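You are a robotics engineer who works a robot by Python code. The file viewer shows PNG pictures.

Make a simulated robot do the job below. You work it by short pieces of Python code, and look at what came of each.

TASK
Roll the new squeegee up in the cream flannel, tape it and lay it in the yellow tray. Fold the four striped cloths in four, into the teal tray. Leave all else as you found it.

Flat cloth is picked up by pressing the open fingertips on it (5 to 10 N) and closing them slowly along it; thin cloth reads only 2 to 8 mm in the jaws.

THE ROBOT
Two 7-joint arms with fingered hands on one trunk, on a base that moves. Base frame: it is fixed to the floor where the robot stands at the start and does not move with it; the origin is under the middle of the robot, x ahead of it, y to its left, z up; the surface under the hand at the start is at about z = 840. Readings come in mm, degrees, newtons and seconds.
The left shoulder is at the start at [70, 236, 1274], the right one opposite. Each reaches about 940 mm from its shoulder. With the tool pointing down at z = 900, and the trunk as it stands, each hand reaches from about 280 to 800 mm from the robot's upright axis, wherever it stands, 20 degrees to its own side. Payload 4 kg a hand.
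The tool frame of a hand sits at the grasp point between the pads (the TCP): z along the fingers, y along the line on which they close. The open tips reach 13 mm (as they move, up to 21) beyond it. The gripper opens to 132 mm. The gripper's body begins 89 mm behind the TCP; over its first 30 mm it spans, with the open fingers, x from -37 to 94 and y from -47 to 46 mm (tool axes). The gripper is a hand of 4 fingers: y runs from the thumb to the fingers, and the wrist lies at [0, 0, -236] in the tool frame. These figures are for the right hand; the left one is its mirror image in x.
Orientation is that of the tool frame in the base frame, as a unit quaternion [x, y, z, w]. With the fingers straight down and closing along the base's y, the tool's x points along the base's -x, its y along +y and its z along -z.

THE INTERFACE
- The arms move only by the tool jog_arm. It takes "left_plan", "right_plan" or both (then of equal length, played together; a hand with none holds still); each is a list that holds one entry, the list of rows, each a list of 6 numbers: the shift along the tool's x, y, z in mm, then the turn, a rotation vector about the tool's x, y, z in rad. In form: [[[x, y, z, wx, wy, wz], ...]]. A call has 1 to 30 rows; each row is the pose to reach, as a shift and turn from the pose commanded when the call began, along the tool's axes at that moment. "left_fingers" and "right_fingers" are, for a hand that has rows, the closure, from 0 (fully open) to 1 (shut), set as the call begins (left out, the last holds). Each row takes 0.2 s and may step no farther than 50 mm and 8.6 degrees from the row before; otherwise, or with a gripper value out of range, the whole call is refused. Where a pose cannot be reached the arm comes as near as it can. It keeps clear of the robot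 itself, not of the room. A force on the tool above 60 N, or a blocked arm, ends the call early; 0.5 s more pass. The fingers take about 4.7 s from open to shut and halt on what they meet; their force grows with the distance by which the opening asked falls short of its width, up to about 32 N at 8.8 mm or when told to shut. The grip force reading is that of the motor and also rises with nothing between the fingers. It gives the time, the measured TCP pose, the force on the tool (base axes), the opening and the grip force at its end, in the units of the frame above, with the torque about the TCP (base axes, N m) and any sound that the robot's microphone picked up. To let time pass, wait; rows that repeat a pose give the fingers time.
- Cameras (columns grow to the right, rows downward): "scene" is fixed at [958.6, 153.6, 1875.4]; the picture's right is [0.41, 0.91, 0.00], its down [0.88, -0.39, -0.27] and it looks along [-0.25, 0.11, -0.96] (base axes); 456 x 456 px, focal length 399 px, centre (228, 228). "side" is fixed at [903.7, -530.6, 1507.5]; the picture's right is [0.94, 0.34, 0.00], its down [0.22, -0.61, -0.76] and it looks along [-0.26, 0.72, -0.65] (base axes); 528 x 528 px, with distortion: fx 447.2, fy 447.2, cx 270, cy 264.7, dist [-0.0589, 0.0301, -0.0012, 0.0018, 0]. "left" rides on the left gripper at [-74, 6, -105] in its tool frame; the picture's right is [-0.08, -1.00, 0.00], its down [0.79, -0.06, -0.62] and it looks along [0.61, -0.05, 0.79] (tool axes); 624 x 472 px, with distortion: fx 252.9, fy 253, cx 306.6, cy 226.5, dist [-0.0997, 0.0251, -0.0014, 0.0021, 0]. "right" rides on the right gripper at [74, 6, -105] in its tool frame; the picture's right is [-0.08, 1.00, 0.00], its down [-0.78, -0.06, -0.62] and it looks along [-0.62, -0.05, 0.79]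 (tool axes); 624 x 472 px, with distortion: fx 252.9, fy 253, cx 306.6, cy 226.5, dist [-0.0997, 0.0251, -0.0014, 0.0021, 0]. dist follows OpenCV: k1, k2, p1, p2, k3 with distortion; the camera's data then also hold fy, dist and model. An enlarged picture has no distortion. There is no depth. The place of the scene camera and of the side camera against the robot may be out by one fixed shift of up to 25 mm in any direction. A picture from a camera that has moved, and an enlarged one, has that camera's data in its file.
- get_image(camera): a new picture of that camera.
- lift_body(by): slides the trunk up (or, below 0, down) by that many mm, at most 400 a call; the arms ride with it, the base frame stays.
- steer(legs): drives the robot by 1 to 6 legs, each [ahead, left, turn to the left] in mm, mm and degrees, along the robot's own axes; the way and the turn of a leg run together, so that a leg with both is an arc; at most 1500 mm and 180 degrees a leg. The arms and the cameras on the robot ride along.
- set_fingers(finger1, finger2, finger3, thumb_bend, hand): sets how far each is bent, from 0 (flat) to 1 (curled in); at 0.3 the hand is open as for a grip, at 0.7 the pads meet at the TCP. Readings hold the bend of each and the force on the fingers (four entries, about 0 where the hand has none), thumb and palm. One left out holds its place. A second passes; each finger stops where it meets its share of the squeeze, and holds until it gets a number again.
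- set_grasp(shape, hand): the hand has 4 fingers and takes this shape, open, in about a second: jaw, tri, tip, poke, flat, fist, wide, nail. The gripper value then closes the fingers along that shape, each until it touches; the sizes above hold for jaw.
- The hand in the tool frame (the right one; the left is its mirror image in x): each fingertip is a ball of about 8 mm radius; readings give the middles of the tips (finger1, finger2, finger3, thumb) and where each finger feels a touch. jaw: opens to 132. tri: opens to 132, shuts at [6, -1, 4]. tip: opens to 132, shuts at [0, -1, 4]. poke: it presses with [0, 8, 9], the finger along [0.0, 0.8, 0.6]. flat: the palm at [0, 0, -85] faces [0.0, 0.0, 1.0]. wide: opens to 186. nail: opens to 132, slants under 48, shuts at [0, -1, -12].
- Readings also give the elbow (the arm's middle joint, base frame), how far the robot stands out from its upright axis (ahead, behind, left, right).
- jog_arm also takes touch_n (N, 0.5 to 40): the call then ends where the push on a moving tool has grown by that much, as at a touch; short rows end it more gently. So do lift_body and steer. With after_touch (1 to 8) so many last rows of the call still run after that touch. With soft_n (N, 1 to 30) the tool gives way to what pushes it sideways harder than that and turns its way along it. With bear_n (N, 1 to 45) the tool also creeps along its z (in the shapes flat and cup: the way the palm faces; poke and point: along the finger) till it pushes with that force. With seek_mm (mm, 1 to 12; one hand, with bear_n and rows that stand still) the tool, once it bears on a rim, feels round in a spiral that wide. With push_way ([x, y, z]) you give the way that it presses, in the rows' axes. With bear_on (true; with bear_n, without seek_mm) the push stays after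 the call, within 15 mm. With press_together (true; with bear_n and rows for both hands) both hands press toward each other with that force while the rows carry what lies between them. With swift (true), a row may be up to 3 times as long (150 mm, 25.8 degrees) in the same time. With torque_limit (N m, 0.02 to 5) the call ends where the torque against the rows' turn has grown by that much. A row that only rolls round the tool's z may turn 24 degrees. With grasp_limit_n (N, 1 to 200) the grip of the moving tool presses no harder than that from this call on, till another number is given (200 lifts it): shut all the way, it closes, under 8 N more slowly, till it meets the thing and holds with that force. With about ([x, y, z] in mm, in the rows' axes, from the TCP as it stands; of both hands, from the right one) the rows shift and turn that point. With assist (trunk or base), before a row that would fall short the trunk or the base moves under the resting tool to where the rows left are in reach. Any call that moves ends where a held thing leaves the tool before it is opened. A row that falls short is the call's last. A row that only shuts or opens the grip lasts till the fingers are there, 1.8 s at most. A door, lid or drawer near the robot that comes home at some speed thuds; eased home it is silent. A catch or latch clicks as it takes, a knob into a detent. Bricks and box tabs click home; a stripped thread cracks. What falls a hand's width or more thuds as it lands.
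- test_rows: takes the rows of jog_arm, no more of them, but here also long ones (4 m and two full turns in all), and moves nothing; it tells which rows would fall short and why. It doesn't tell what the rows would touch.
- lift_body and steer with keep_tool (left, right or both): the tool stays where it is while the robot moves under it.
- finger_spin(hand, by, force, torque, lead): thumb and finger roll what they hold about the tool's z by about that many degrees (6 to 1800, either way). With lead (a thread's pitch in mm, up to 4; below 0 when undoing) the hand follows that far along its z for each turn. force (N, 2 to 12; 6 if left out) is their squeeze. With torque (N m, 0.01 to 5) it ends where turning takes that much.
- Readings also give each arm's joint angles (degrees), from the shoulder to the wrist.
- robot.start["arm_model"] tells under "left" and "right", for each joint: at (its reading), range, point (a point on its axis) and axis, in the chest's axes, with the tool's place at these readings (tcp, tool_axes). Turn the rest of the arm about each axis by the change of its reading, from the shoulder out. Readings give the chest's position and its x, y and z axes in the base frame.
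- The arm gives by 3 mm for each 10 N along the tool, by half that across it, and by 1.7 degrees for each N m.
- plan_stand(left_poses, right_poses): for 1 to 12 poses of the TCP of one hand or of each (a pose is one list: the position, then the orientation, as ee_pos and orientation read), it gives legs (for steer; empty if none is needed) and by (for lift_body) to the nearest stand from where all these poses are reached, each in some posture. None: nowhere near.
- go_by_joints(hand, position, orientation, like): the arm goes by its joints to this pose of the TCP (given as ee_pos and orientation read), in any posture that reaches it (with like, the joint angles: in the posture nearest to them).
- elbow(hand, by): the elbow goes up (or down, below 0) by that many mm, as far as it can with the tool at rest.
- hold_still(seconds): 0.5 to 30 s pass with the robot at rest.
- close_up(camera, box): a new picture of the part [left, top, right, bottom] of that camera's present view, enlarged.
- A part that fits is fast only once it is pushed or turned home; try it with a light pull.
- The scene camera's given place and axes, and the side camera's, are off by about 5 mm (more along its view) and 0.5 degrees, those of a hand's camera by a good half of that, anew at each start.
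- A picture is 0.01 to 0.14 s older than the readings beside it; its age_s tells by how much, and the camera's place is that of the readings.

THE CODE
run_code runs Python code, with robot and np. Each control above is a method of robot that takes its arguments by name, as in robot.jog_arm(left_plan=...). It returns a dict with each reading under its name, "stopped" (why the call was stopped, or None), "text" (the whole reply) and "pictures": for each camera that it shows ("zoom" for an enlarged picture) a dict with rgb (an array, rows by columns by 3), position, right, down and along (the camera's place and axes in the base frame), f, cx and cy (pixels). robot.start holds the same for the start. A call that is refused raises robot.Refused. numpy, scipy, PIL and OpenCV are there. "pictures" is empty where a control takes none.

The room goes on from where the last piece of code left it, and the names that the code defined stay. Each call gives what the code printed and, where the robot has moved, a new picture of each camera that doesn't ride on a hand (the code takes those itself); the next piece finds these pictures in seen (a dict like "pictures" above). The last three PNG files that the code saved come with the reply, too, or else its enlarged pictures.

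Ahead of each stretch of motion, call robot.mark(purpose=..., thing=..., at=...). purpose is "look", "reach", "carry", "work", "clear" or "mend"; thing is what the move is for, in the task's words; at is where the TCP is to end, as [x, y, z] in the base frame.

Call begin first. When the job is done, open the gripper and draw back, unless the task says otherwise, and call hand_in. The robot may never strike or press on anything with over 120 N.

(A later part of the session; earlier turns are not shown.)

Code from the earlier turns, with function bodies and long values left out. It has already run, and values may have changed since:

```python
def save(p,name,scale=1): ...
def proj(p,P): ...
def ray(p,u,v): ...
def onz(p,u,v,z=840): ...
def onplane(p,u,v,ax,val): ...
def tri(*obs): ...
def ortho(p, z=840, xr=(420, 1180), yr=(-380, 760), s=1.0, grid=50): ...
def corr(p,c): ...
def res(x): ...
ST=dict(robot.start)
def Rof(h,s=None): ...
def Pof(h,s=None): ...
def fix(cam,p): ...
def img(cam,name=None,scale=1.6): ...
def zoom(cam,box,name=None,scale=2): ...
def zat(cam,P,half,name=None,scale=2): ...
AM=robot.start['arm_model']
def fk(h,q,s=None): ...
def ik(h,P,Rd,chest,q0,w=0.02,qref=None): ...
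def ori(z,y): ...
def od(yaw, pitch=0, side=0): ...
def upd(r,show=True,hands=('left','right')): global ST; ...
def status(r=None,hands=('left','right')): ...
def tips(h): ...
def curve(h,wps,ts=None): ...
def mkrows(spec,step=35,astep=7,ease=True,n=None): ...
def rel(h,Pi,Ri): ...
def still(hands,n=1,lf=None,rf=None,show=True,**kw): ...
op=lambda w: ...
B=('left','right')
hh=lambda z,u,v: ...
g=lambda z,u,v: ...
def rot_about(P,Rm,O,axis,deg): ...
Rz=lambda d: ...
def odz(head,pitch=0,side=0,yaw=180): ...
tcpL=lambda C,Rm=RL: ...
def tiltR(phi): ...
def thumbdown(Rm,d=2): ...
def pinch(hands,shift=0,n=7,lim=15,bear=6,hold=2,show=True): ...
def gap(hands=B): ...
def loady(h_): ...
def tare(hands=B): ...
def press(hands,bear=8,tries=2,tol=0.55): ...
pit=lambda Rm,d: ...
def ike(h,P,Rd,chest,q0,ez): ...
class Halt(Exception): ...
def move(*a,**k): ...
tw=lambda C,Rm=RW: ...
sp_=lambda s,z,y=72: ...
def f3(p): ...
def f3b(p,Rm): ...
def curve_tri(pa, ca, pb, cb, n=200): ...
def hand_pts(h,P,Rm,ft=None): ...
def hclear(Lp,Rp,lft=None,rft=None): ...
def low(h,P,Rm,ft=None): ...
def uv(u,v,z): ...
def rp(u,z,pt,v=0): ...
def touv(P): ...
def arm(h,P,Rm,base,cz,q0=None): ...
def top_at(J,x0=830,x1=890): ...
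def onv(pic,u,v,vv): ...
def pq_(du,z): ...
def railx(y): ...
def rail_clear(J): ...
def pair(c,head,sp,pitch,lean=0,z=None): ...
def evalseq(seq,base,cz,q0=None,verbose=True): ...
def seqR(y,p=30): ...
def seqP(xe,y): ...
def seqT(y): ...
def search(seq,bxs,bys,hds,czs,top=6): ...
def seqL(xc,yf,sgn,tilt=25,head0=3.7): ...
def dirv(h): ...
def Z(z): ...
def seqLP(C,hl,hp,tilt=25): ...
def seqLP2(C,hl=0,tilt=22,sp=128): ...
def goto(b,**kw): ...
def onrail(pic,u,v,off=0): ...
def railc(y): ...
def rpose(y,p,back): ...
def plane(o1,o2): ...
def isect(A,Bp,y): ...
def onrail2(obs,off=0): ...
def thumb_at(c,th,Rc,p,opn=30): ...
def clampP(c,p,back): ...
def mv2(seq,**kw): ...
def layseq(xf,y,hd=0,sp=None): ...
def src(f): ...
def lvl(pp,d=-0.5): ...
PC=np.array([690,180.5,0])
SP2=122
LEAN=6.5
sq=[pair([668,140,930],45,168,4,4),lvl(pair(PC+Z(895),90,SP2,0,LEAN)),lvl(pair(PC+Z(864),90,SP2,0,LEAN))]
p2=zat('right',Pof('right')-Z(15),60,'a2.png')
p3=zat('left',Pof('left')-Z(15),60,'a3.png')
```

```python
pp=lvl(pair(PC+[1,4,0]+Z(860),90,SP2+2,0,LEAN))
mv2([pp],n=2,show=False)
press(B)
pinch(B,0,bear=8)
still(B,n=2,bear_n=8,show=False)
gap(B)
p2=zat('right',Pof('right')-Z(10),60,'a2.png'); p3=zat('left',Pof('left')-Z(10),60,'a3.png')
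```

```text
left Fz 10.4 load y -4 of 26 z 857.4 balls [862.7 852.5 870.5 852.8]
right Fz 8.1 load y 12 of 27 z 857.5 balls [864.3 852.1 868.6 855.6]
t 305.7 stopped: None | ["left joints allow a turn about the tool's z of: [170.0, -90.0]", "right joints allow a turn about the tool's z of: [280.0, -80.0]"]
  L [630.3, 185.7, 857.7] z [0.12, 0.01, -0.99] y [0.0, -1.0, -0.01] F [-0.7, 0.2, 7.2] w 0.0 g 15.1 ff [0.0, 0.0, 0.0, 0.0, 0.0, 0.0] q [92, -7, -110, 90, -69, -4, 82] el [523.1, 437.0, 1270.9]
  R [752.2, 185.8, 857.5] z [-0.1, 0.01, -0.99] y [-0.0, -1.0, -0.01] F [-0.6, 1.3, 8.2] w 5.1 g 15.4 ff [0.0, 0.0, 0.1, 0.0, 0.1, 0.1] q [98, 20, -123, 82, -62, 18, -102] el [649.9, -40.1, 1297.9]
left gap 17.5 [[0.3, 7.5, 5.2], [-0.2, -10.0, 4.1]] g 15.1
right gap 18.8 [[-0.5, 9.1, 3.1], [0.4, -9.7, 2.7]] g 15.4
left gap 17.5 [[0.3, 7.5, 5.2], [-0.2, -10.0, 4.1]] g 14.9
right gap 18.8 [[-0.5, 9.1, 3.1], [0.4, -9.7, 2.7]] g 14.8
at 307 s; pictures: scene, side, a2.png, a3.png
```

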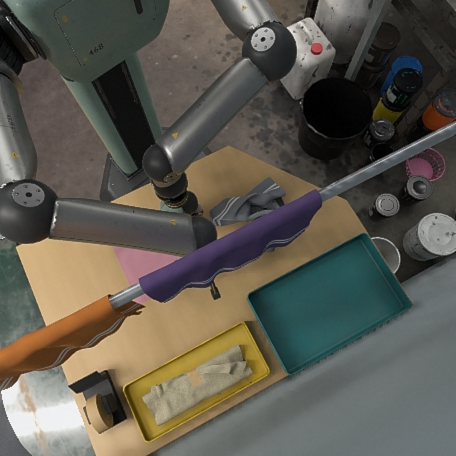

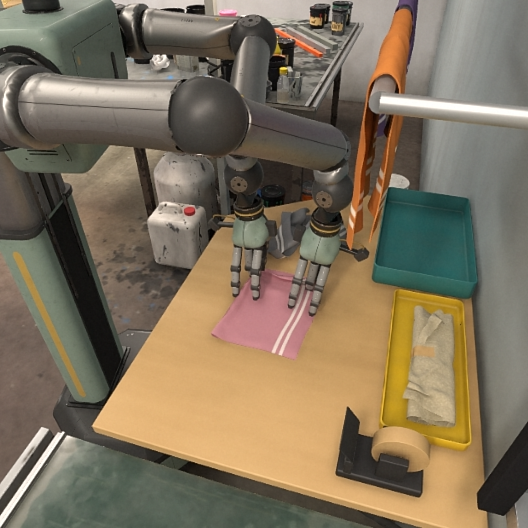

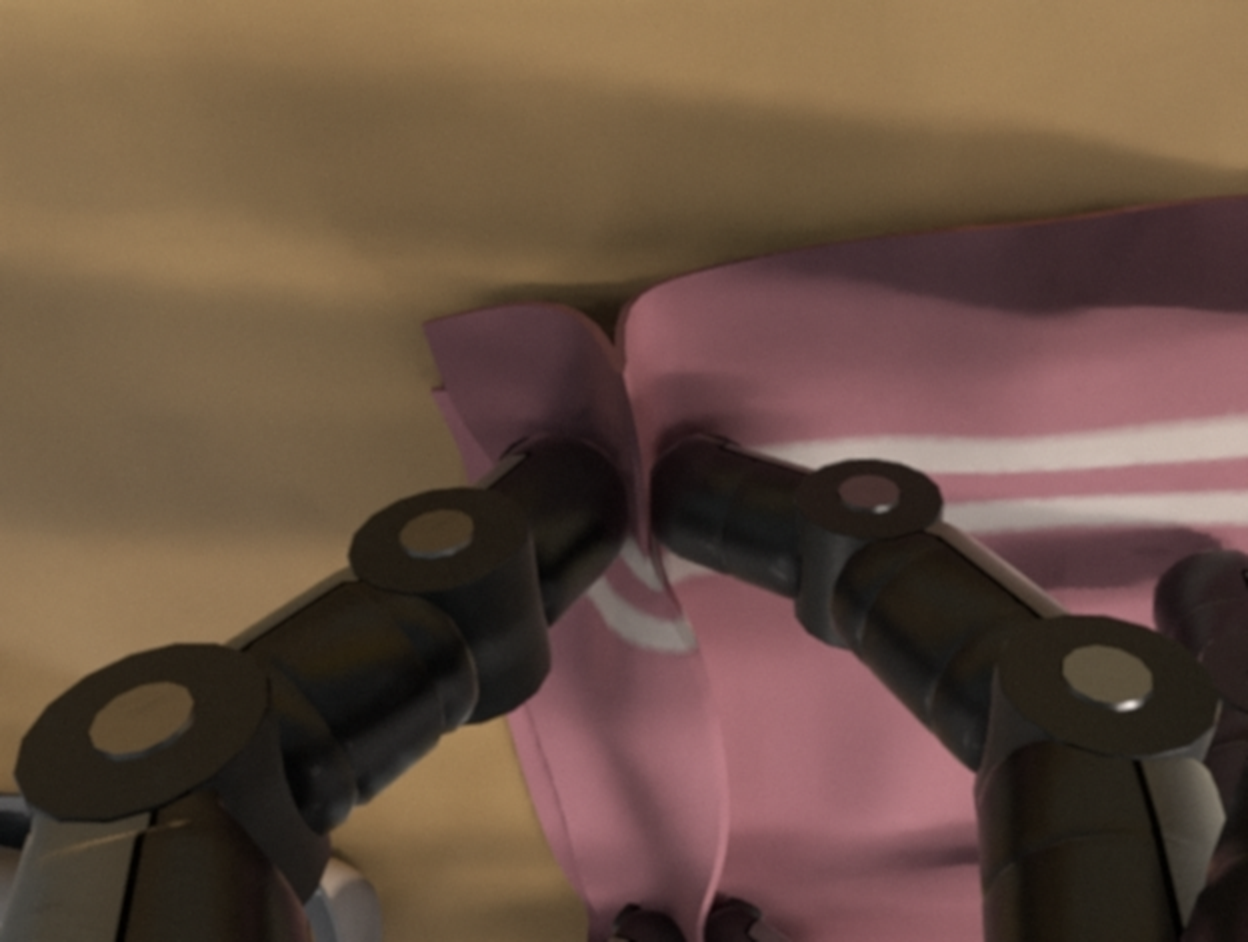

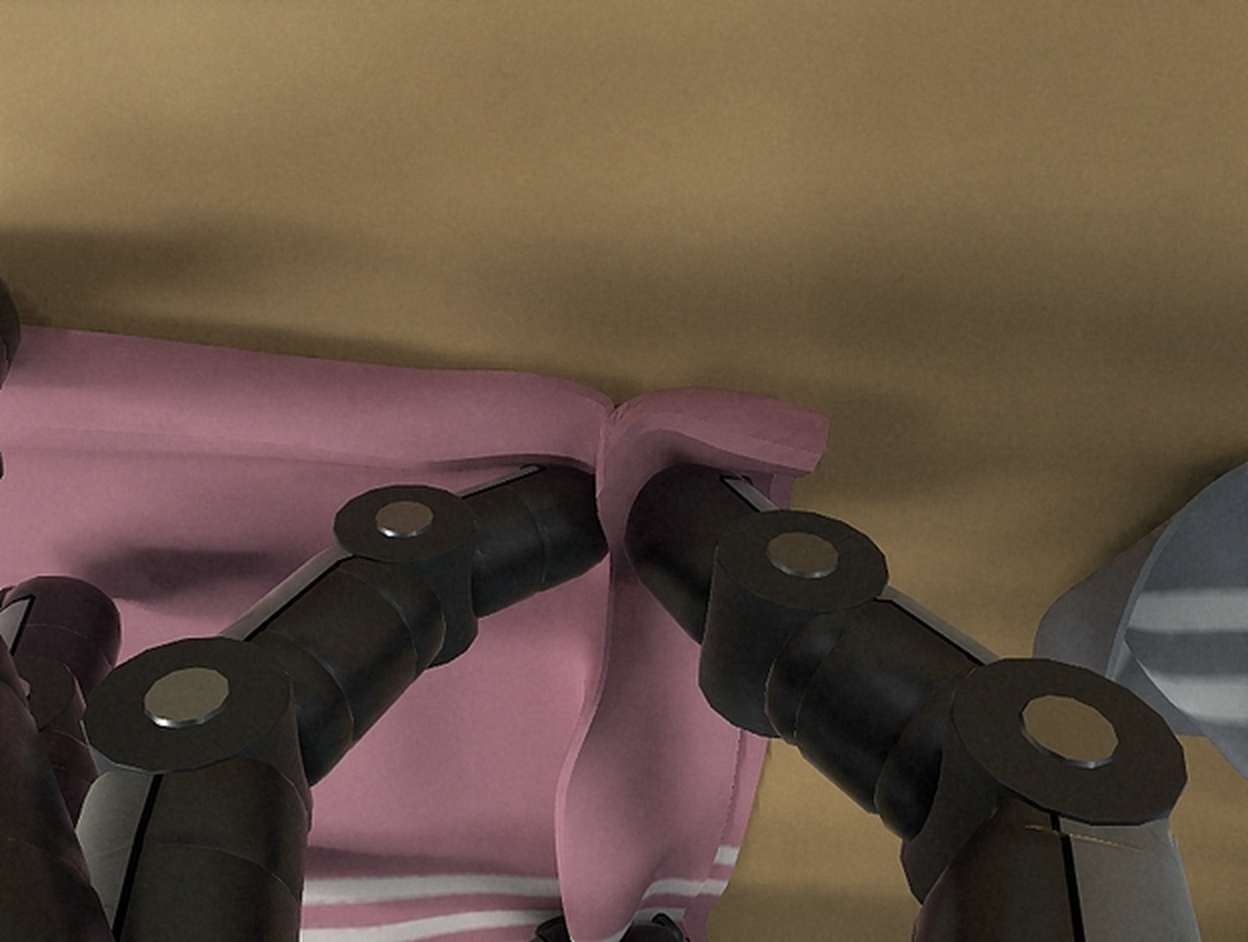

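```python
SP2=float(np.linalg.norm(Pof('left')-Pof('right'))); print(SP2)
robot.mark(purpose='carry',thing='pink striped cloth',at=[1040,500,1090])
sq=[pair([686,178,905],90,SP2,0,LEAN)]
mv2(sq,step=14,show=False); gap(B)
p1=zat('side',[690,130,880],150,'a1.png')
sq=[pair([672,150,1000],85,SP2,0,LEAN),pair([670,160,1085],58,SP2,14,LEAN),pair([700,230,1120],22,SP2,36,LEAN)]
print(evalseq(sq,ST['robot x, y, heading'],1270,q0={h:np.array(ST[h+'_joint angles'],float) for h in B}))
mv2(sq,step=25,test=True)
```

```text
121.80004105089627
left gap 17.1 [[0.3, 7.5, 5.2], [-0.1, -9.5, 3.9]] g 14.8
right gap 16.6 [[0.1, 7.8, 4.4], [0.5, -8.7, 2.4]] g 14.8
0  l [105, -7, -97, 96, -79, 7, 83] e0/0 rail 230 el [512, 432, 1354] r [113, 29, -118, 94, -73, 25, -97] e0/0 rail 80 el [624, -101, 1380] arms 157
1  l [120, -8, -98, 99, -82, 15, 57] e0/0 rail 229 el [479, 419, 1441] r [120, 48, -109, 111, -71, 21, -68] e0/0 rail 97 el [579, -211, 1387] arms 163
2  l [126, 8, -105, 118, -75, -8, 24] e0/0 rail 235 el [444, 510, 1470] r [122, 48, -104, 131, -68, -11, -15] e0/0 rail 191 el [576, -208, 1398] arms 163
2.0
rows 17 every row is in reach
left fingertips at the last pose, as now bent (base frame): [[614.0, 285.0, 1068.0], [674.0, 284.0, 1111.0], [629.0, 241.0, 1073.0], [686.0, 289.0, 1122.0]]
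right fingertips at the last pose, as now bent (base frame): [[675.0, 130.0, 1068.0], [717.0, 172.0, 1112.0], [656.0, 172.0, 1073.0], [730.0, 177.0, 1122.0]]
at 308 s; pictures: scene, side, a1.png
```

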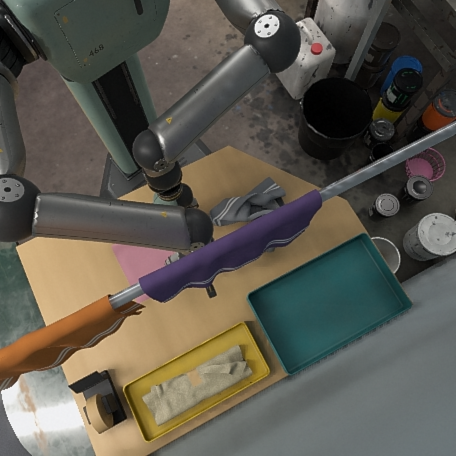

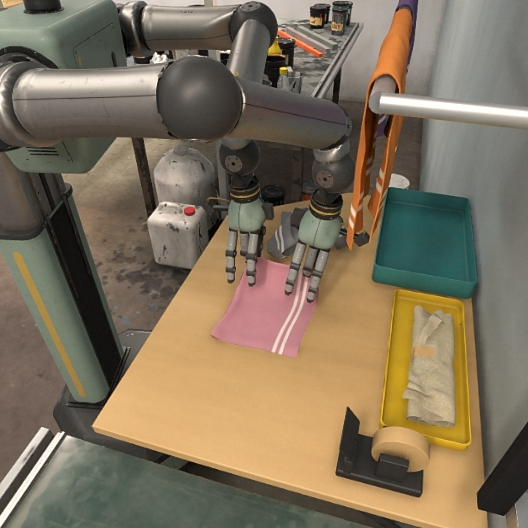

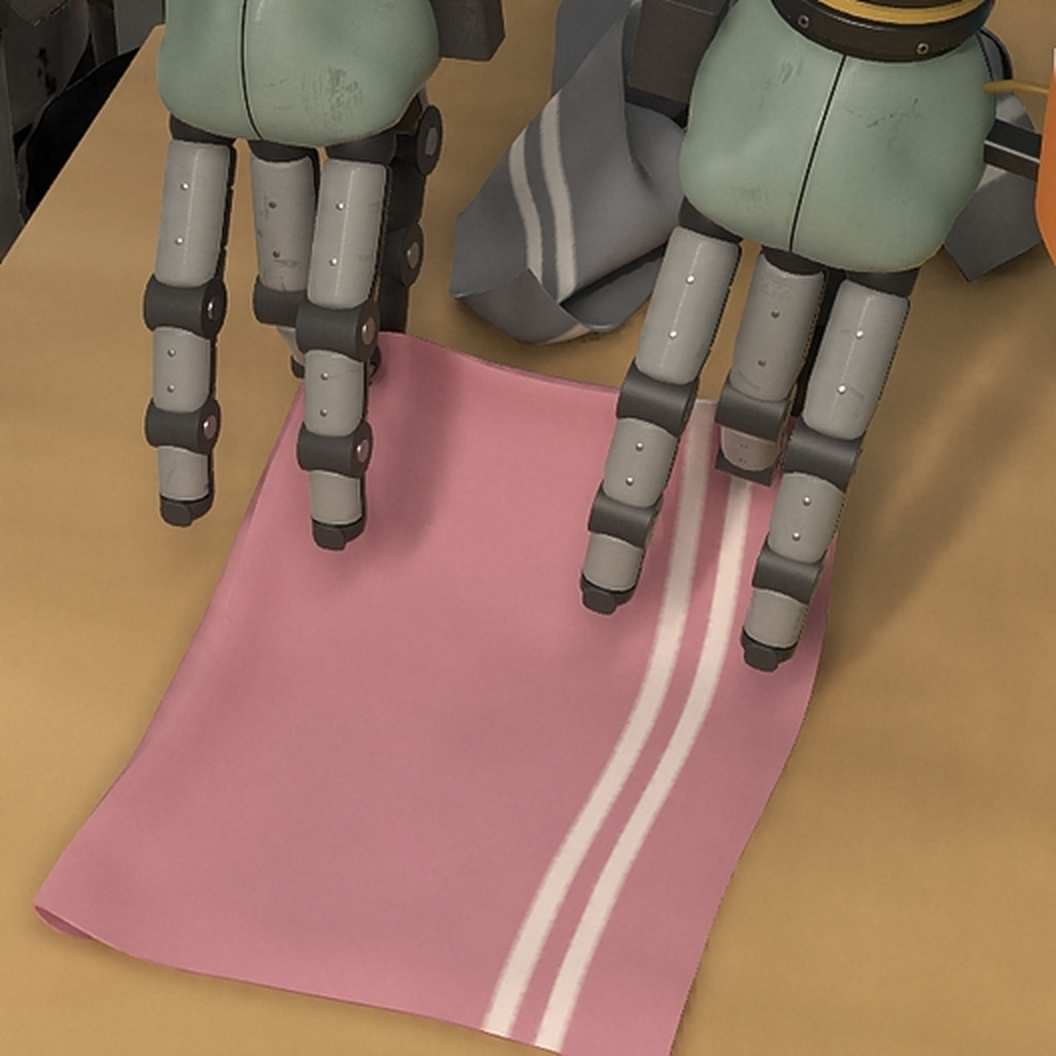

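```python
TO=np.array([967.5,426,0]); TA=dirv(3.6); TB=dirv(93.6)
def tp(a,b,z): return TO+a*TA+b*TB+Z(z)
def toab(P): d=np.array(P)-TO; return np.array([d@TA,d@TB,P[2]])
def tpair(a,b,z,p): return pair(tp(a,b,z),3.6,SP2,p,LEAN)
def trayseq(b,dz=0): return [tpair(a,b,z+dz,p) for a,z,p in ((-90,1125,42),(66,1090,48),(76,1058,48),(55,1036,44),(-10,975,26),(-62,926,4),(-20,912,-3),(13,864,0),(30,864,0))]
def curtain(J,ymax=345,ymin=-190):
    pts=np.vstack([np.linspace(J[i],J[i+1],12) for i in range(1,6)])
    dx=np.maximum(np.abs(pts[:,0]-railx(pts[:,1]))-20,0); dy=np.maximum(np.maximum(pts[:,1]-ymax,ymin-pts[:,1]),0); dz=np.maximum(1235-pts[:,2],0)
    return round(np.sqrt(dx**2+dy**2+dz**2).min()-52)
def curt_seq(seq,base,cz,h='right',**kw):
    q=np.array([125,25,-118,105,-65,25,0.]); out=[]
    for pp in seq:
        q,e,a,J=arm(h,*pp[B.index(h)],base,cz,q); out.append(curtain(J,**kw))
    return out
for base in ((335,440,5),(335,490,3),(345,490,-3)):
    for cz in (1270,1180):
        print(base,cz,evalseq(trayseq(72),base,cz,verbose=False),curt_seq(trayseq(72),base,cz))
```

```text
(335, 440, 5) 1270 12.4 [30, -42, -51, -49, -48, -52, -52, -52, -52]
(335, 440, 5) 1180 15.5 [30, -28, -41, -36, -36, -52, -52, -47, -44]
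(335, 490, 3) 1270 12.1 [30, -40, -52, -47, -46, -52, -52, -52, -52]
(335, 490, 3) 1180 15.9 [30, -28, -39, -33, -33, -52, -52, -48, -44]
(345, 490, -3) 1270 10.1 [30, -36, -48, -43, -42, -52, -52, -52, -52]
(345, 490, -3) 1180 13.6 [30, -26, -35, -29, -30, -49, -52, -41, -39]
at 308 s; pictures: none, as the robot has not moved
```

```python
import inspect
status()
```

```text
t 308.2 stopped: None | ["left joints allow a turn about the tool's z of: [200.0, -90.0]", "right joints allow a turn about the tool's z of: [280.0, -80.0]"]
  L [624.8, 178.1, 902.5] z [0.11, 0.0, -0.99] y [0.0, -1.0, -0.0] F [-0.5, -0.3, 0.1] w 0.0 g 14.8 ff [0.0, 0.0, 0.0, 0.1, 0.0, 0.0] q [96, -6, -106, 94, -73, -2, 84] el [522.1, 440.1, 1295.0]
  R [747.3, 177.2, 901.2] z [-0.12, 0.0, -0.99] y [-0.0, -1.0, 0.0] F [-0.4, 0.2, 0.0] w 4.9 g 14.8 ff [0.1, 0.0, 0.0, 0.1, 0.1, 0.1] q [103, 22, -122, 86, -66, 20, -102] el [645.9, -54.1, 1325.9]
at 308 s; pictures: none, as the robot has not moved
```

```python
print(ST['robot x, y, heading'],ST['chest position'],ST['trunk travel left (down, up)'],ST['stands out'])
ps=img('scene','a.png'); pd=img('side','b.png')
```

```text
[171.0, 169.4, 15.4] [176.6, 168.7, 1268.2] [-750.0, 190.0] [670.0, 290.0, 300.0, 420.0]
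at 308 s; pictures: a.png, b.png
```

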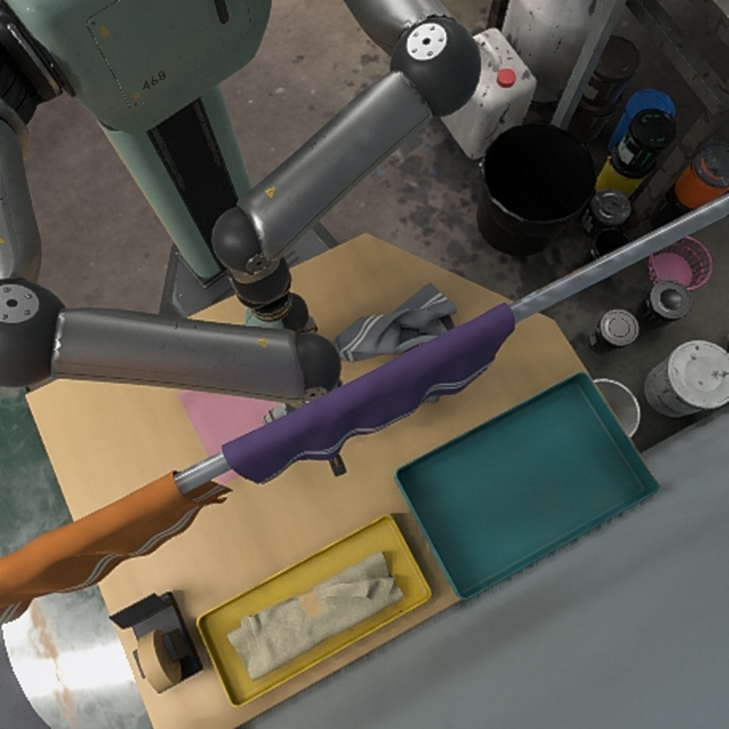

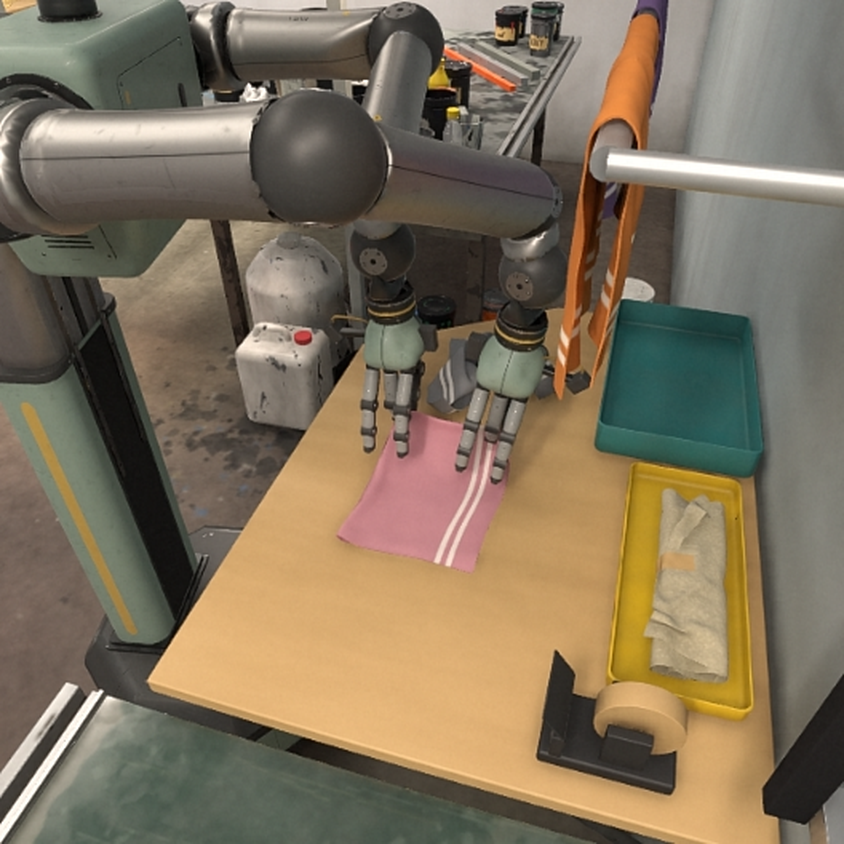

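```python
import itertools
res=[]
for b in (72,):
    seq=trayseq(b)
    for bx,by,hd,cz in itertools.product((335,380),(470,540,610),(-20,-8,4),(1000,1080,1160)):
        w=evalseq(seq,(bx,by,hd),cz,verbose=False); c=curt_seq(seq,(bx,by,hd),cz)
        res.append((min(c),w,b,bx,by,hd,cz,c))
res=[r for r in res if r[1]>0]
res.sort(reverse=True)
for r in res[:25]: print(r)
```

```text
(0, np.float64(2.0), 72, 380, 610, -20, 1000, [30, 6, 0, 4, 11, 11, 28, 44, 55])
(-3, np.float64(2.4), 72, 335, 610, -8, 1000, [30, 5, -3, 2, 8, 5, 25, 40, 53])
(-6, np.float64(2.7), 72, 335, 540, -8, 1000, [30, 3, -6, -1, 4, -1, 15, 36, 48])
(-7, np.float64(0.4), 72, 335, 470, -8, 1000, [30, 3, -7, -2, 2, -3, 15, 42, 58])
(-9, np.float64(4.6), 72, 380, 610, -8, 1000, [30, 1, -9, -4, 2, -9, -8, 12, 16])
(-12, np.float64(2.0), 72, 380, 610, -20, 1080, [30, -2, -12, -7, -1, -9, -4, 10, 20])
(-13, np.float64(1.5), 72, 335, 610, 4, 1000, [30, -2, -12, -7, -1, -13, -10, 14, 18])
(-14, np.float64(9.4), 72, 335, 610, -8, 1080, [30, -5, -14, -10, -4, -13, -8, 6, 16])
(-16, np.float64(2.0), 72, 380, 540, -20, 1080, [30, -5, -15, -10, -5, -16, -15, 6, 17])
(-17, np.float64(3.2), 72, 380, 540, -8, 1000, [30, -2, -12, -7, -2, -16, -17, 10, 15])
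(-18, np.float64(2.0), 72, 380, 470, -8, 1000, [30, -3, -13, -8, -5, -18, -16, 15, 20])
(-20, np.float64(8.8), 72, 335, 540, 4, 1000, [30, -5, -15, -10, -5, -20, -18, 12, 15])
(-21, np.float64(8.5), 72, 335, 540, -8, 1080, [30, -8, -17, -13, -8, -21, -20, 3, 13])
(-22, np.float64(11.4), 72, 335, 470, 4, 1000, [30, -6, -16, -11, -7, -22, -19, 14, 19])
(-23, np.float64(4.5), 72, 380, 610, -20, 1160, [30, -14, -23, -18, -12, -22, -19, -13, -4])
(-24, np.float64(5.7), 72, 335, 470, -8, 1080, [30, -9, -18, -13, -9, -24, -21, 9, 20])
(-24, np.float64(2.0), 72, 380, 610, 4, 1000, [30, -6, -16, -11, -6, -23, -24, 9, 9])
(-26, np.float64(11.5), 72, 335, 610, -8, 1160, [30, -16, -25, -21, -14, -26, -24, -17, -10])
(-29, np.float64(6.2), 72, 380, 540, 4, 1000, [30, -9, -19, -14, -10, -29, -28, 3, 4])
(-31, np.float64(8.8), 72, 380, 470, 4, 1000, [30, -10, -20, -15, -13, -31, -28, 2, 3])
(-32, np.float64(2.8), 72, 380, 540, -20, 1160, [30, -16, -25, -21, -15, -30, -32, -18, -9])
(-37, np.float64(10.8), 72, 335, 540, -8, 1160, [30, -19, -27, -23, -17, -34, -37, -22, -15])
(-38, np.float64(7.4), 72, 380, 610, -8, 1080, [30, -10, -20, -15, -10, -27, -38, -16, -17])
(-38, np.float64(3.0), 72, 335, 610, 4, 1080, [30, -14, -23, -18, -12, -31, -38, -13, -14])
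(-43, np.float64(6.7), 72, 335, 470, -8, 1160, [30, -19, -26, -23, -19, -37, -43, -16, -5])
at 308 s; pictures: none, as the robot has not moved
```

```python
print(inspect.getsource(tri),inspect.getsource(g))
print(tri(g(ps,135,135),g(pd,122,278)))
print(tri(g(ps,268,48),g(pd,197,215)))
print(np.array(AM['right']['range']))
def trayseq2(b,dz=0): return [tpair(a,b,z+dz,p) for a,z,p in ((-90,1120,48),(66,1088,58),(76,1058,58),(55,1036,54),(-10,975,34),(-62,926,6),(-20,912,-3),(13,864,0),(30,864,0))]
res=[]
for b in (78,):
    seq=trayseq2(b)
    for bx,by,hd,cz in itertools.product((300,335,370),(520,570),(-10,-2),(1060,1110)):
        w=evalseq(seq,(bx,by,hd),cz,verbose=False); c=curt_seq(seq,(bx,by,hd),cz)
        res.append((min(c),float(w),b,bx,by,hd,cz,c))
res.sort(reverse=True)
for r in res[:25]: print(r)
```

```text
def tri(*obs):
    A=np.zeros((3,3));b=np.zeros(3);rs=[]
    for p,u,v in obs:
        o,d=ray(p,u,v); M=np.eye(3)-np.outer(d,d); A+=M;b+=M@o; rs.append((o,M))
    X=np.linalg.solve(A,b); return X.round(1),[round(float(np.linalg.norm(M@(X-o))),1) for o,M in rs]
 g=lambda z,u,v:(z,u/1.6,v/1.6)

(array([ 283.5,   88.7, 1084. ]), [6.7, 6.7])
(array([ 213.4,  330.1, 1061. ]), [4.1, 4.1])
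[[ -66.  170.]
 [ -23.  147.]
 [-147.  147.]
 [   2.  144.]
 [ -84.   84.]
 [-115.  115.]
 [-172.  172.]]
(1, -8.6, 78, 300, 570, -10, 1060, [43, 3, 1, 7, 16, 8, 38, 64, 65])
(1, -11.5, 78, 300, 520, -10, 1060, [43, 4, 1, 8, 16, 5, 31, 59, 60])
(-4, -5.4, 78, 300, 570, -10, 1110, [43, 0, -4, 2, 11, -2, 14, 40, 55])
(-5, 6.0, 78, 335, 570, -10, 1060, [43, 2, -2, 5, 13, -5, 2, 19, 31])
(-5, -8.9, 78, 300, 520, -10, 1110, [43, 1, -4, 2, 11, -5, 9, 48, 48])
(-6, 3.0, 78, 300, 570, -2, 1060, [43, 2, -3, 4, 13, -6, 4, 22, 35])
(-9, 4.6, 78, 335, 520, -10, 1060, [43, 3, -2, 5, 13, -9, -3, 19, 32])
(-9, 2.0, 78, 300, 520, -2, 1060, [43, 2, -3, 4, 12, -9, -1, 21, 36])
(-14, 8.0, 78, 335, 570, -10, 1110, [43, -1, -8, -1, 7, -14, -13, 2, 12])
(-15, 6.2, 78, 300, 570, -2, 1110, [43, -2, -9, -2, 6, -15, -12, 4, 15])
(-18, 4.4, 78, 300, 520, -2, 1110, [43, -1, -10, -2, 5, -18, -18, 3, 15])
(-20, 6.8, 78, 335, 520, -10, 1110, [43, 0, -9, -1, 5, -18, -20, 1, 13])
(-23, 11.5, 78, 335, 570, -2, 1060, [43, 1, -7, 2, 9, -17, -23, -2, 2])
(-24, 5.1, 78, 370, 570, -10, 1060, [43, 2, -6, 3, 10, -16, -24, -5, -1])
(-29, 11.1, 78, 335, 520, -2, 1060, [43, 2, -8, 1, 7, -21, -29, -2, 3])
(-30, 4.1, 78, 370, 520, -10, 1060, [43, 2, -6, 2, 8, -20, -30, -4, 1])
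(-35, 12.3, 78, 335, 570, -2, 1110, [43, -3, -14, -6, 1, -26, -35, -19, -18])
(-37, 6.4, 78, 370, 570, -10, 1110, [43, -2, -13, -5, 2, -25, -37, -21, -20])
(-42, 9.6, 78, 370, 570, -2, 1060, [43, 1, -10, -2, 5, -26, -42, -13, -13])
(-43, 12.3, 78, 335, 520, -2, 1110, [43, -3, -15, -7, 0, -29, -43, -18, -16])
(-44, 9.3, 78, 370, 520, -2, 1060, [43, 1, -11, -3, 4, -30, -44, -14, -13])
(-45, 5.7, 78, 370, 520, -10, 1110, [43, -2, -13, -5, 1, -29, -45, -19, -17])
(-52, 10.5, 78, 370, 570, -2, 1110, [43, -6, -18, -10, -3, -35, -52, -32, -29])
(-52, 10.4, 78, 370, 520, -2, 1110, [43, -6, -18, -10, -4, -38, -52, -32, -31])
at 308 s; pictures: none, as the robot has not moved
```

```python
for nm,u,v in (('can bottom near',470,155),('can bottom2',440,110),('bucket bottom',500,245),('bucket2',480,215)):
    print(nm,onz(g(ps,u,v),z=0))
for nm,u,v in (('base fl',335,245),('base fl2',315,222),('base fr',160,315),('base r',172,255)):
    print(nm,onz(g(ps,u,v),z=250))
seq=trayseq2(78)
print(evalseq(seq,(328,535,-8),1080),curt_seq(seq,(328,535,-8),1080))
lift=[pair([672,150,1000],85,SP2,0,LEAN),pair([670,160,1085],58,SP2,14,LEAN),pair([700,215,1118],22,SP2,36,LEAN)]
mv2(lift,step=25,test=True)
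# pose of the hands, relative to the present base, that becomes the first tray pose after the drive
def rebase(P,b0,b1):
    d=Rz(-b1[2])@(np.array(P)-np.array([b1[0],b1[1],0])); return Rz(b0[2])@d+np.array([b0[0],b0[1],0])
print(tp(-90,78,1120),rebase(tp(-90,78,1120),(171,169.4,15.4),(328,535,-8)))
```

```text
Traceback (most recent call last):
  File "code157", line 3, in <module>
    print(nm,onz(g(ps,u,v),z=0))
             ~~~^^^^^^^^^^^^^^^
TypeError: onz() missing 2 required positional arguments: 'u' and 'v'
at 308 s; pictures: none, as the robot has not moved
```

```python
for nm,u,v in (('can bottom near',470,155),('can bottom2',440,110),('bucket bottom',500,245),('bucket2',480,215)):
    print(nm,onz(*g(ps,u,v),0))
for nm,u,v in (('base fl',335,245),('base fl2',315,222),('base fr',160,315),('base r',172,255)):
    print(nm,onz(*g(ps,u,v),250))
seq=trayseq2(78)
print(evalseq(seq,(328,535,-8),1080),curt_seq(seq,(328,535,-8),1080))
lift=[pair([672,150,1000],85,SP2,0,LEAN),pair([670,160,1085],58,SP2,14,LEAN),pair([700,215,1118],22,SP2,36,LEAN)]
mv2(lift,step=25,test=True)
def rebase(P,b0,b1):
    d=Rz(-b1[2])@(np.array(P)-np.array([b1[0],b1[1],0])); return Rz(b0[2])@d+np.array([b0[0],b0[1],0])
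print(tp(-90,78,1120),rebase(tp(-90,78,1120),(171,169.4,15.4),(328,535,-8)))
```

```text
can bottom near [ -67.2 1004.1    0. ]
can bottom2 [-270.1  990.3    0. ]
bucket bottom [272.4 941.5   0. ]
bucket2 [149.  931.9   0. ]
base fl [172.4 415.4 250. ]
base fl2 [ 82.9 392.1 250. ]
base fr [ 168.6 -103.5  250. ]
base r [ 12.4 -13.9 250. ]
0  l [152, 26, -108, 122, -76, 5, 13] e0/0 rail 111 el [603, 859, 1366] r [146, 28, -106, 117, -61, 3, -10] e0/0 rail 111 el [529, 131, 1341] arms 163
1  l [140, 24, -121, 107, -62, -17, -3] e0/0 rail 70 el [664, 844, 1323] r [132, 19, -116, 97, -45, -12, -24] e0/0 rail 79 el [605, 171, 1299] arms 163
2  l [137, 24, -123, 107, -60, -20, -3] e0/0 rail 80 el [677, 842, 1311] r [129, 18, -117, 96, -43, -15, -25] e0/0 rail 101 el [618, 173, 1285] arms 163
3  l [137, 24, -122, 109, -61, -18, 0] e0/0 rail 85 el [678, 843, 1309] r [130, 19, -117, 99, -45, -13, -23] e0/0 rail 109 el [616, 169, 1285] arms 163
4  l [135, 25, -119, 111, -64, 0, 2] e0/0 rail 88 el [685, 849, 1299] r [129, 19, -116, 100, -53, 5, -19] e0/0 rail 111 el [619, 172, 1284] arms 163
5  l [128, 24, -118, 99, -66, 27, -4] e0/0 rail 90 el [709, 840, 1272] r [125, 11, -118, 85, -62, 34, -25] e0/0 rail 107 el [646, 215, 1269] arms 163
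6  l [124, 17, -124, 79, -67, 41, -16] e0/0 rail 94 el [728, 795, 1256] r [122, -5, -134, 60, -60, 57, -35] e0/0 rail 118 el [670, 300, 1246] arms 136
7  l [118, 16, -127, 76, -62, 36, -17] e0/0 rail 117 el [743, 787, 1228] r [115, -7, -136, 54, -56, 52, -34] e0/0 rail 155 el [687, 309, 1209] arms 141
8  l [118, 14, -128, 70, -62, 38, -20] e0/0 rail 121 el [746, 774, 1224] r [114, -10, -141, 46, -54, 58, -35] e0/0 rail 163 el [690, 330, 1195] arms 134
6.3 [43, 1, -5, 3, 10, -12, -10, 10, 22]
rows 17 every row is in reach
left fingertips at the last pose, as now bent (base frame): [[613.0, 270.0, 1066.0], [674.0, 269.0, 1109.0], [628.0, 226.0, 1071.0], [686.0, 274.0, 1120.0]]
right fingertips at the last pose, as now bent (base frame): [[675.0, 115.0, 1066.0], [717.0, 157.0, 1110.0], [656.0, 157.0, 1071.0], [730.0, 162.0, 1120.0]]
[ 872.8  498.2 1120. ] [ 685.6  352.  1120. ]
at 308 s; pictures: scene, side
```

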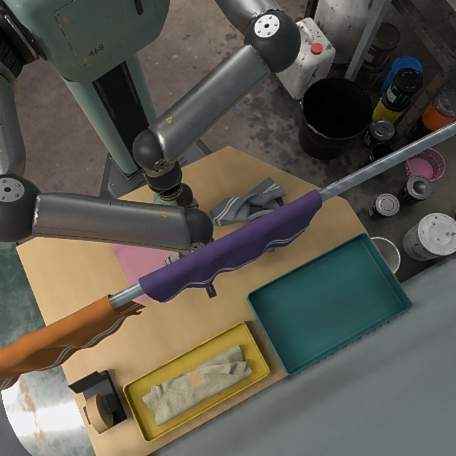

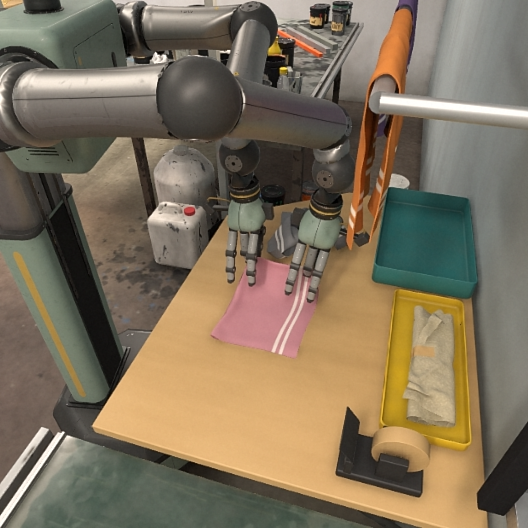

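```python
lift=[pair([672,150,1000],85,SP2,0,LEAN),pair([670,165,1085],60,SP2,16,LEAN),pair([682,260,1120],34,SP2,40,LEAN),pair([686,345,1120],27,SP2,48,LEAN)]
r=mv2(lift,step=25,test=True)
if 'every row' in r['text']:
    robot.mark(purpose='carry',thing='pink striped cloth',at=[686,345,1120])
    mv2(lift,step=25); gap()
    ps=img('scene'); pd=img('side','b.png'); pl=img('left','c.png')
```

```text
rows 19 every row is in reach
left fingertips at the last pose, as now bent (base frame): [[606.0, 397.0, 1057.0], [657.0, 397.0, 1110.0], [624.0, 355.0, 1061.0], [666.0, 402.0, 1124.0]]
right fingertips at the last pose, as now bent (base frame): [[680.0, 249.0, 1057.0], [709.0, 289.0, 1111.0], [657.0, 288.0, 1061.0], [719.0, 294.0, 1124.0]]
t 312.7 stopped: None | ["left joints allow a turn about the tool's z of: [210.0, -140.0]", "right joints allow a turn about the tool's z of: [180.0, -170.0]"]
  L [657.6, 398.9, 1119.9] z [0.71, 0.24, -0.66] y [-0.59, -0.3, -0.75] F [-1.3, -0.2, 0.0] w 0.0 g 15.3 ff [0.1, 0.1, 0.0, 0.0, 0.0, 0.0] q [140, 13, -123, 136, -67, -21, 36] el [388.0, 526.0, 1523.0]
  R [712.1, 290.4, 1119.5] z [0.61, 0.44, -0.66] y [-0.59, -0.3, -0.75] F [0.1, 0.2, 0.2] w 5.1 g 14.5 ff [0.1, 0.0, 0.1, 0.0, 0.0, 0.0] q [118, 30, -104, 130, -66, -30, -6] el [615.0, -103.0, 1410.0]
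left gap 17.1 [[0.3, 7.5, 5.2], [-0.1, -9.5, 3.9]] g 15.3
right gap 18.2 [[0.4, 8.3, 3.7], [-0.2, -9.9, 3.7]] g 14.5
at 314 s; pictures: scene, side, b.png, c.png
```

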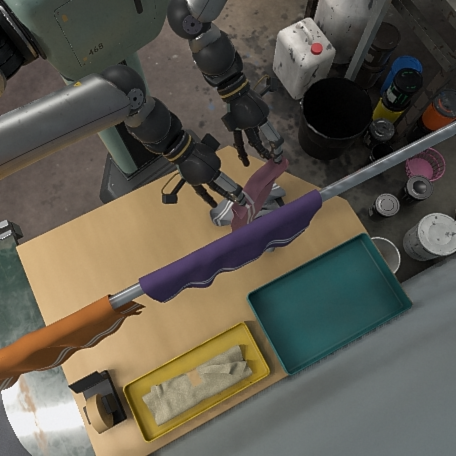

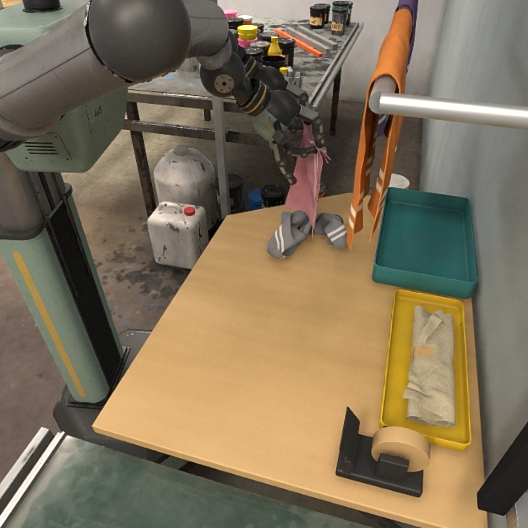

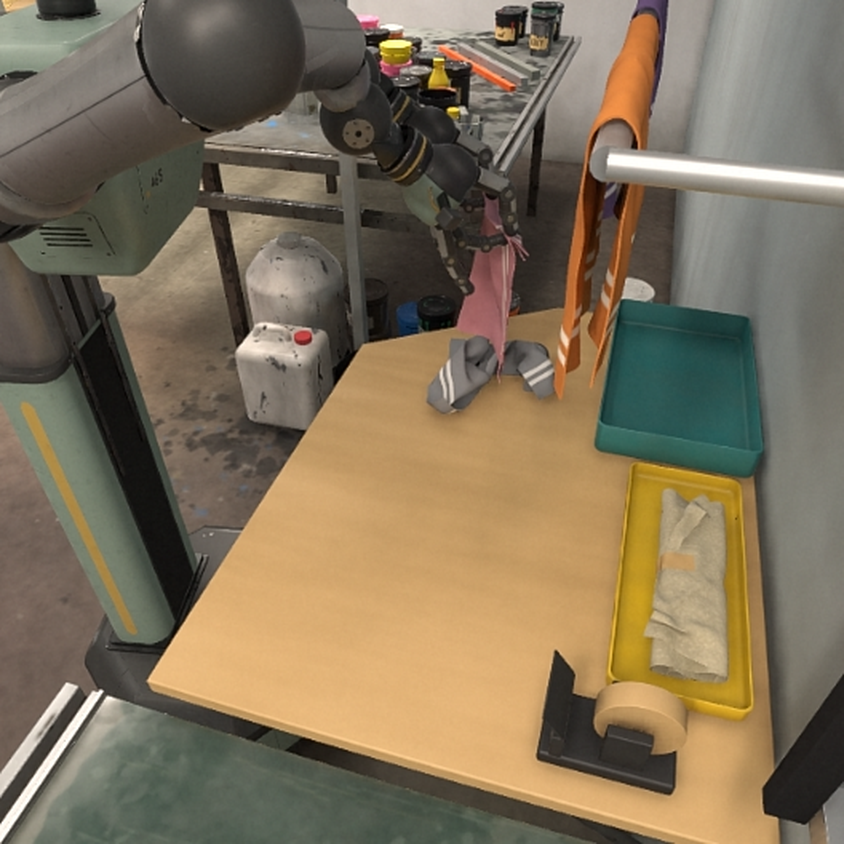

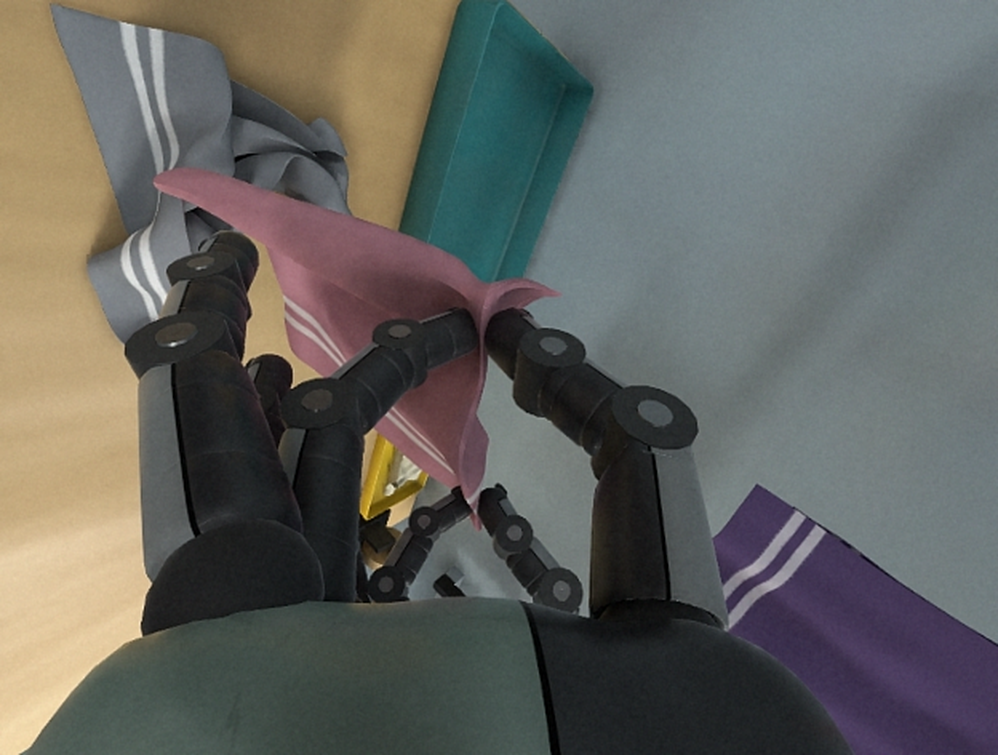

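```python
robot.mark(purpose='carry',thing='pink striped cloth',at=tp(-90,78,1120).round().tolist())
r=goto((328,535,-8)); status(r)
r=upd(robot.lift_body(by=1080-ST['chest position'][2],keep_tool='both')); print(ST['chest position'])
gap(); print([toab(Pof(h)).round(1) for h in B])
ps=img('scene','a.png'); pd=img('side','b.png'); pl=img('left','c.png')
```

```text
t 316.6 stopped: None | []
  L [869.7, 568.7, 1119.5] z [0.75, -0.06, -0.66] y [-0.66, -0.05, -0.75] F [-1.1, 0.5, 0.4] w 0.0 g 15.1 ff [0.0, 0.0, 0.0, 0.0, 0.1, 0.1] q [140, 13, -123, 136, -67, -21, 36] el [668.9, 788.0, 1522.8]
  R [878.3, 447.4, 1118.9] z [0.73, 0.17, -0.66] y [-0.66, -0.05, -0.75] F [-0.1, 0.3, 0.3] w 5.1 g 15.0 ff [0.0, 0.1, 0.0, 0.0, 0.0, 0.0] q [118, 30, -104, 130, -66, -30, -6] el [637.1, 121.0, 1410.0]
base [331.5, 543.4, -7.1] [336.1, 541.7, 1270.1]
t 316.6 stopped: None | []
  L [869.7, 568.7, 1119.5] z [0.75, -0.06, -0.66] y [-0.66, -0.05, -0.75] F [-1.1, 0.5, 0.4] w 0.0 g 15.1 ff [0.0, 0.0, 0.0, 0.0, 0.1, 0.1] q [140, 13, -123, 136, -67, -21, 36] el [668.9, 788.0, 1522.8]
  R [878.3, 447.4, 1118.9] z [0.73, 0.17, -0.66] y [-0.66, -0.05, -0.75] F [-0.1, 0.3, 0.3] w 5.1 g 15.0 ff [0.0, 0.1, 0.0, 0.0, 0.0, 0.0] q [118, 30, -104, 130, -66, -30, -6] el [637.1, 121.0, 1410.0]
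t 320.0 stopped: None | []
  L [869.0, 567.8, 1120.7] z [0.75, -0.06, -0.66] y [-0.66, -0.05, -0.75] F [-0.9, 0.3, 0.1] w 0.0 g 15.0 ff [0.0, 0.0, 0.0, 0.0, 0.0, 0.0] q [158, 23, -113, 124, -70, 7, 16] el [577.0, 860.0, 1384.0]
  R [878.1, 446.7, 1120.5] z [0.73, 0.17, -0.66] y [-0.66, -0.05, -0.75] F [0.0, 0.3, 0.6] w 5.1 g 15.6 ff [0.1, 0.0, 0.0, 0.0, 0.0, 0.0] q [135, 31, -91, 118, -74, -2, -12] el [574.9, 122.1, 1302.1]
[334.2, 541.1, 1081.3]
left gap 17.1 [[0.3, 7.5, 5.2], [-0.1, -9.5, 3.9]] g 15.0
right gap 18.2 [[0.4, 8.3, 3.7], [-0.2, -9.9, 3.7]] g 15.6
[array([ -89.4,  147.7, 1120.7]), array([ -87.9,   26.3, 1120.5])]
at 320 s; pictures: scene, side, a.png, b.png, c.png
```

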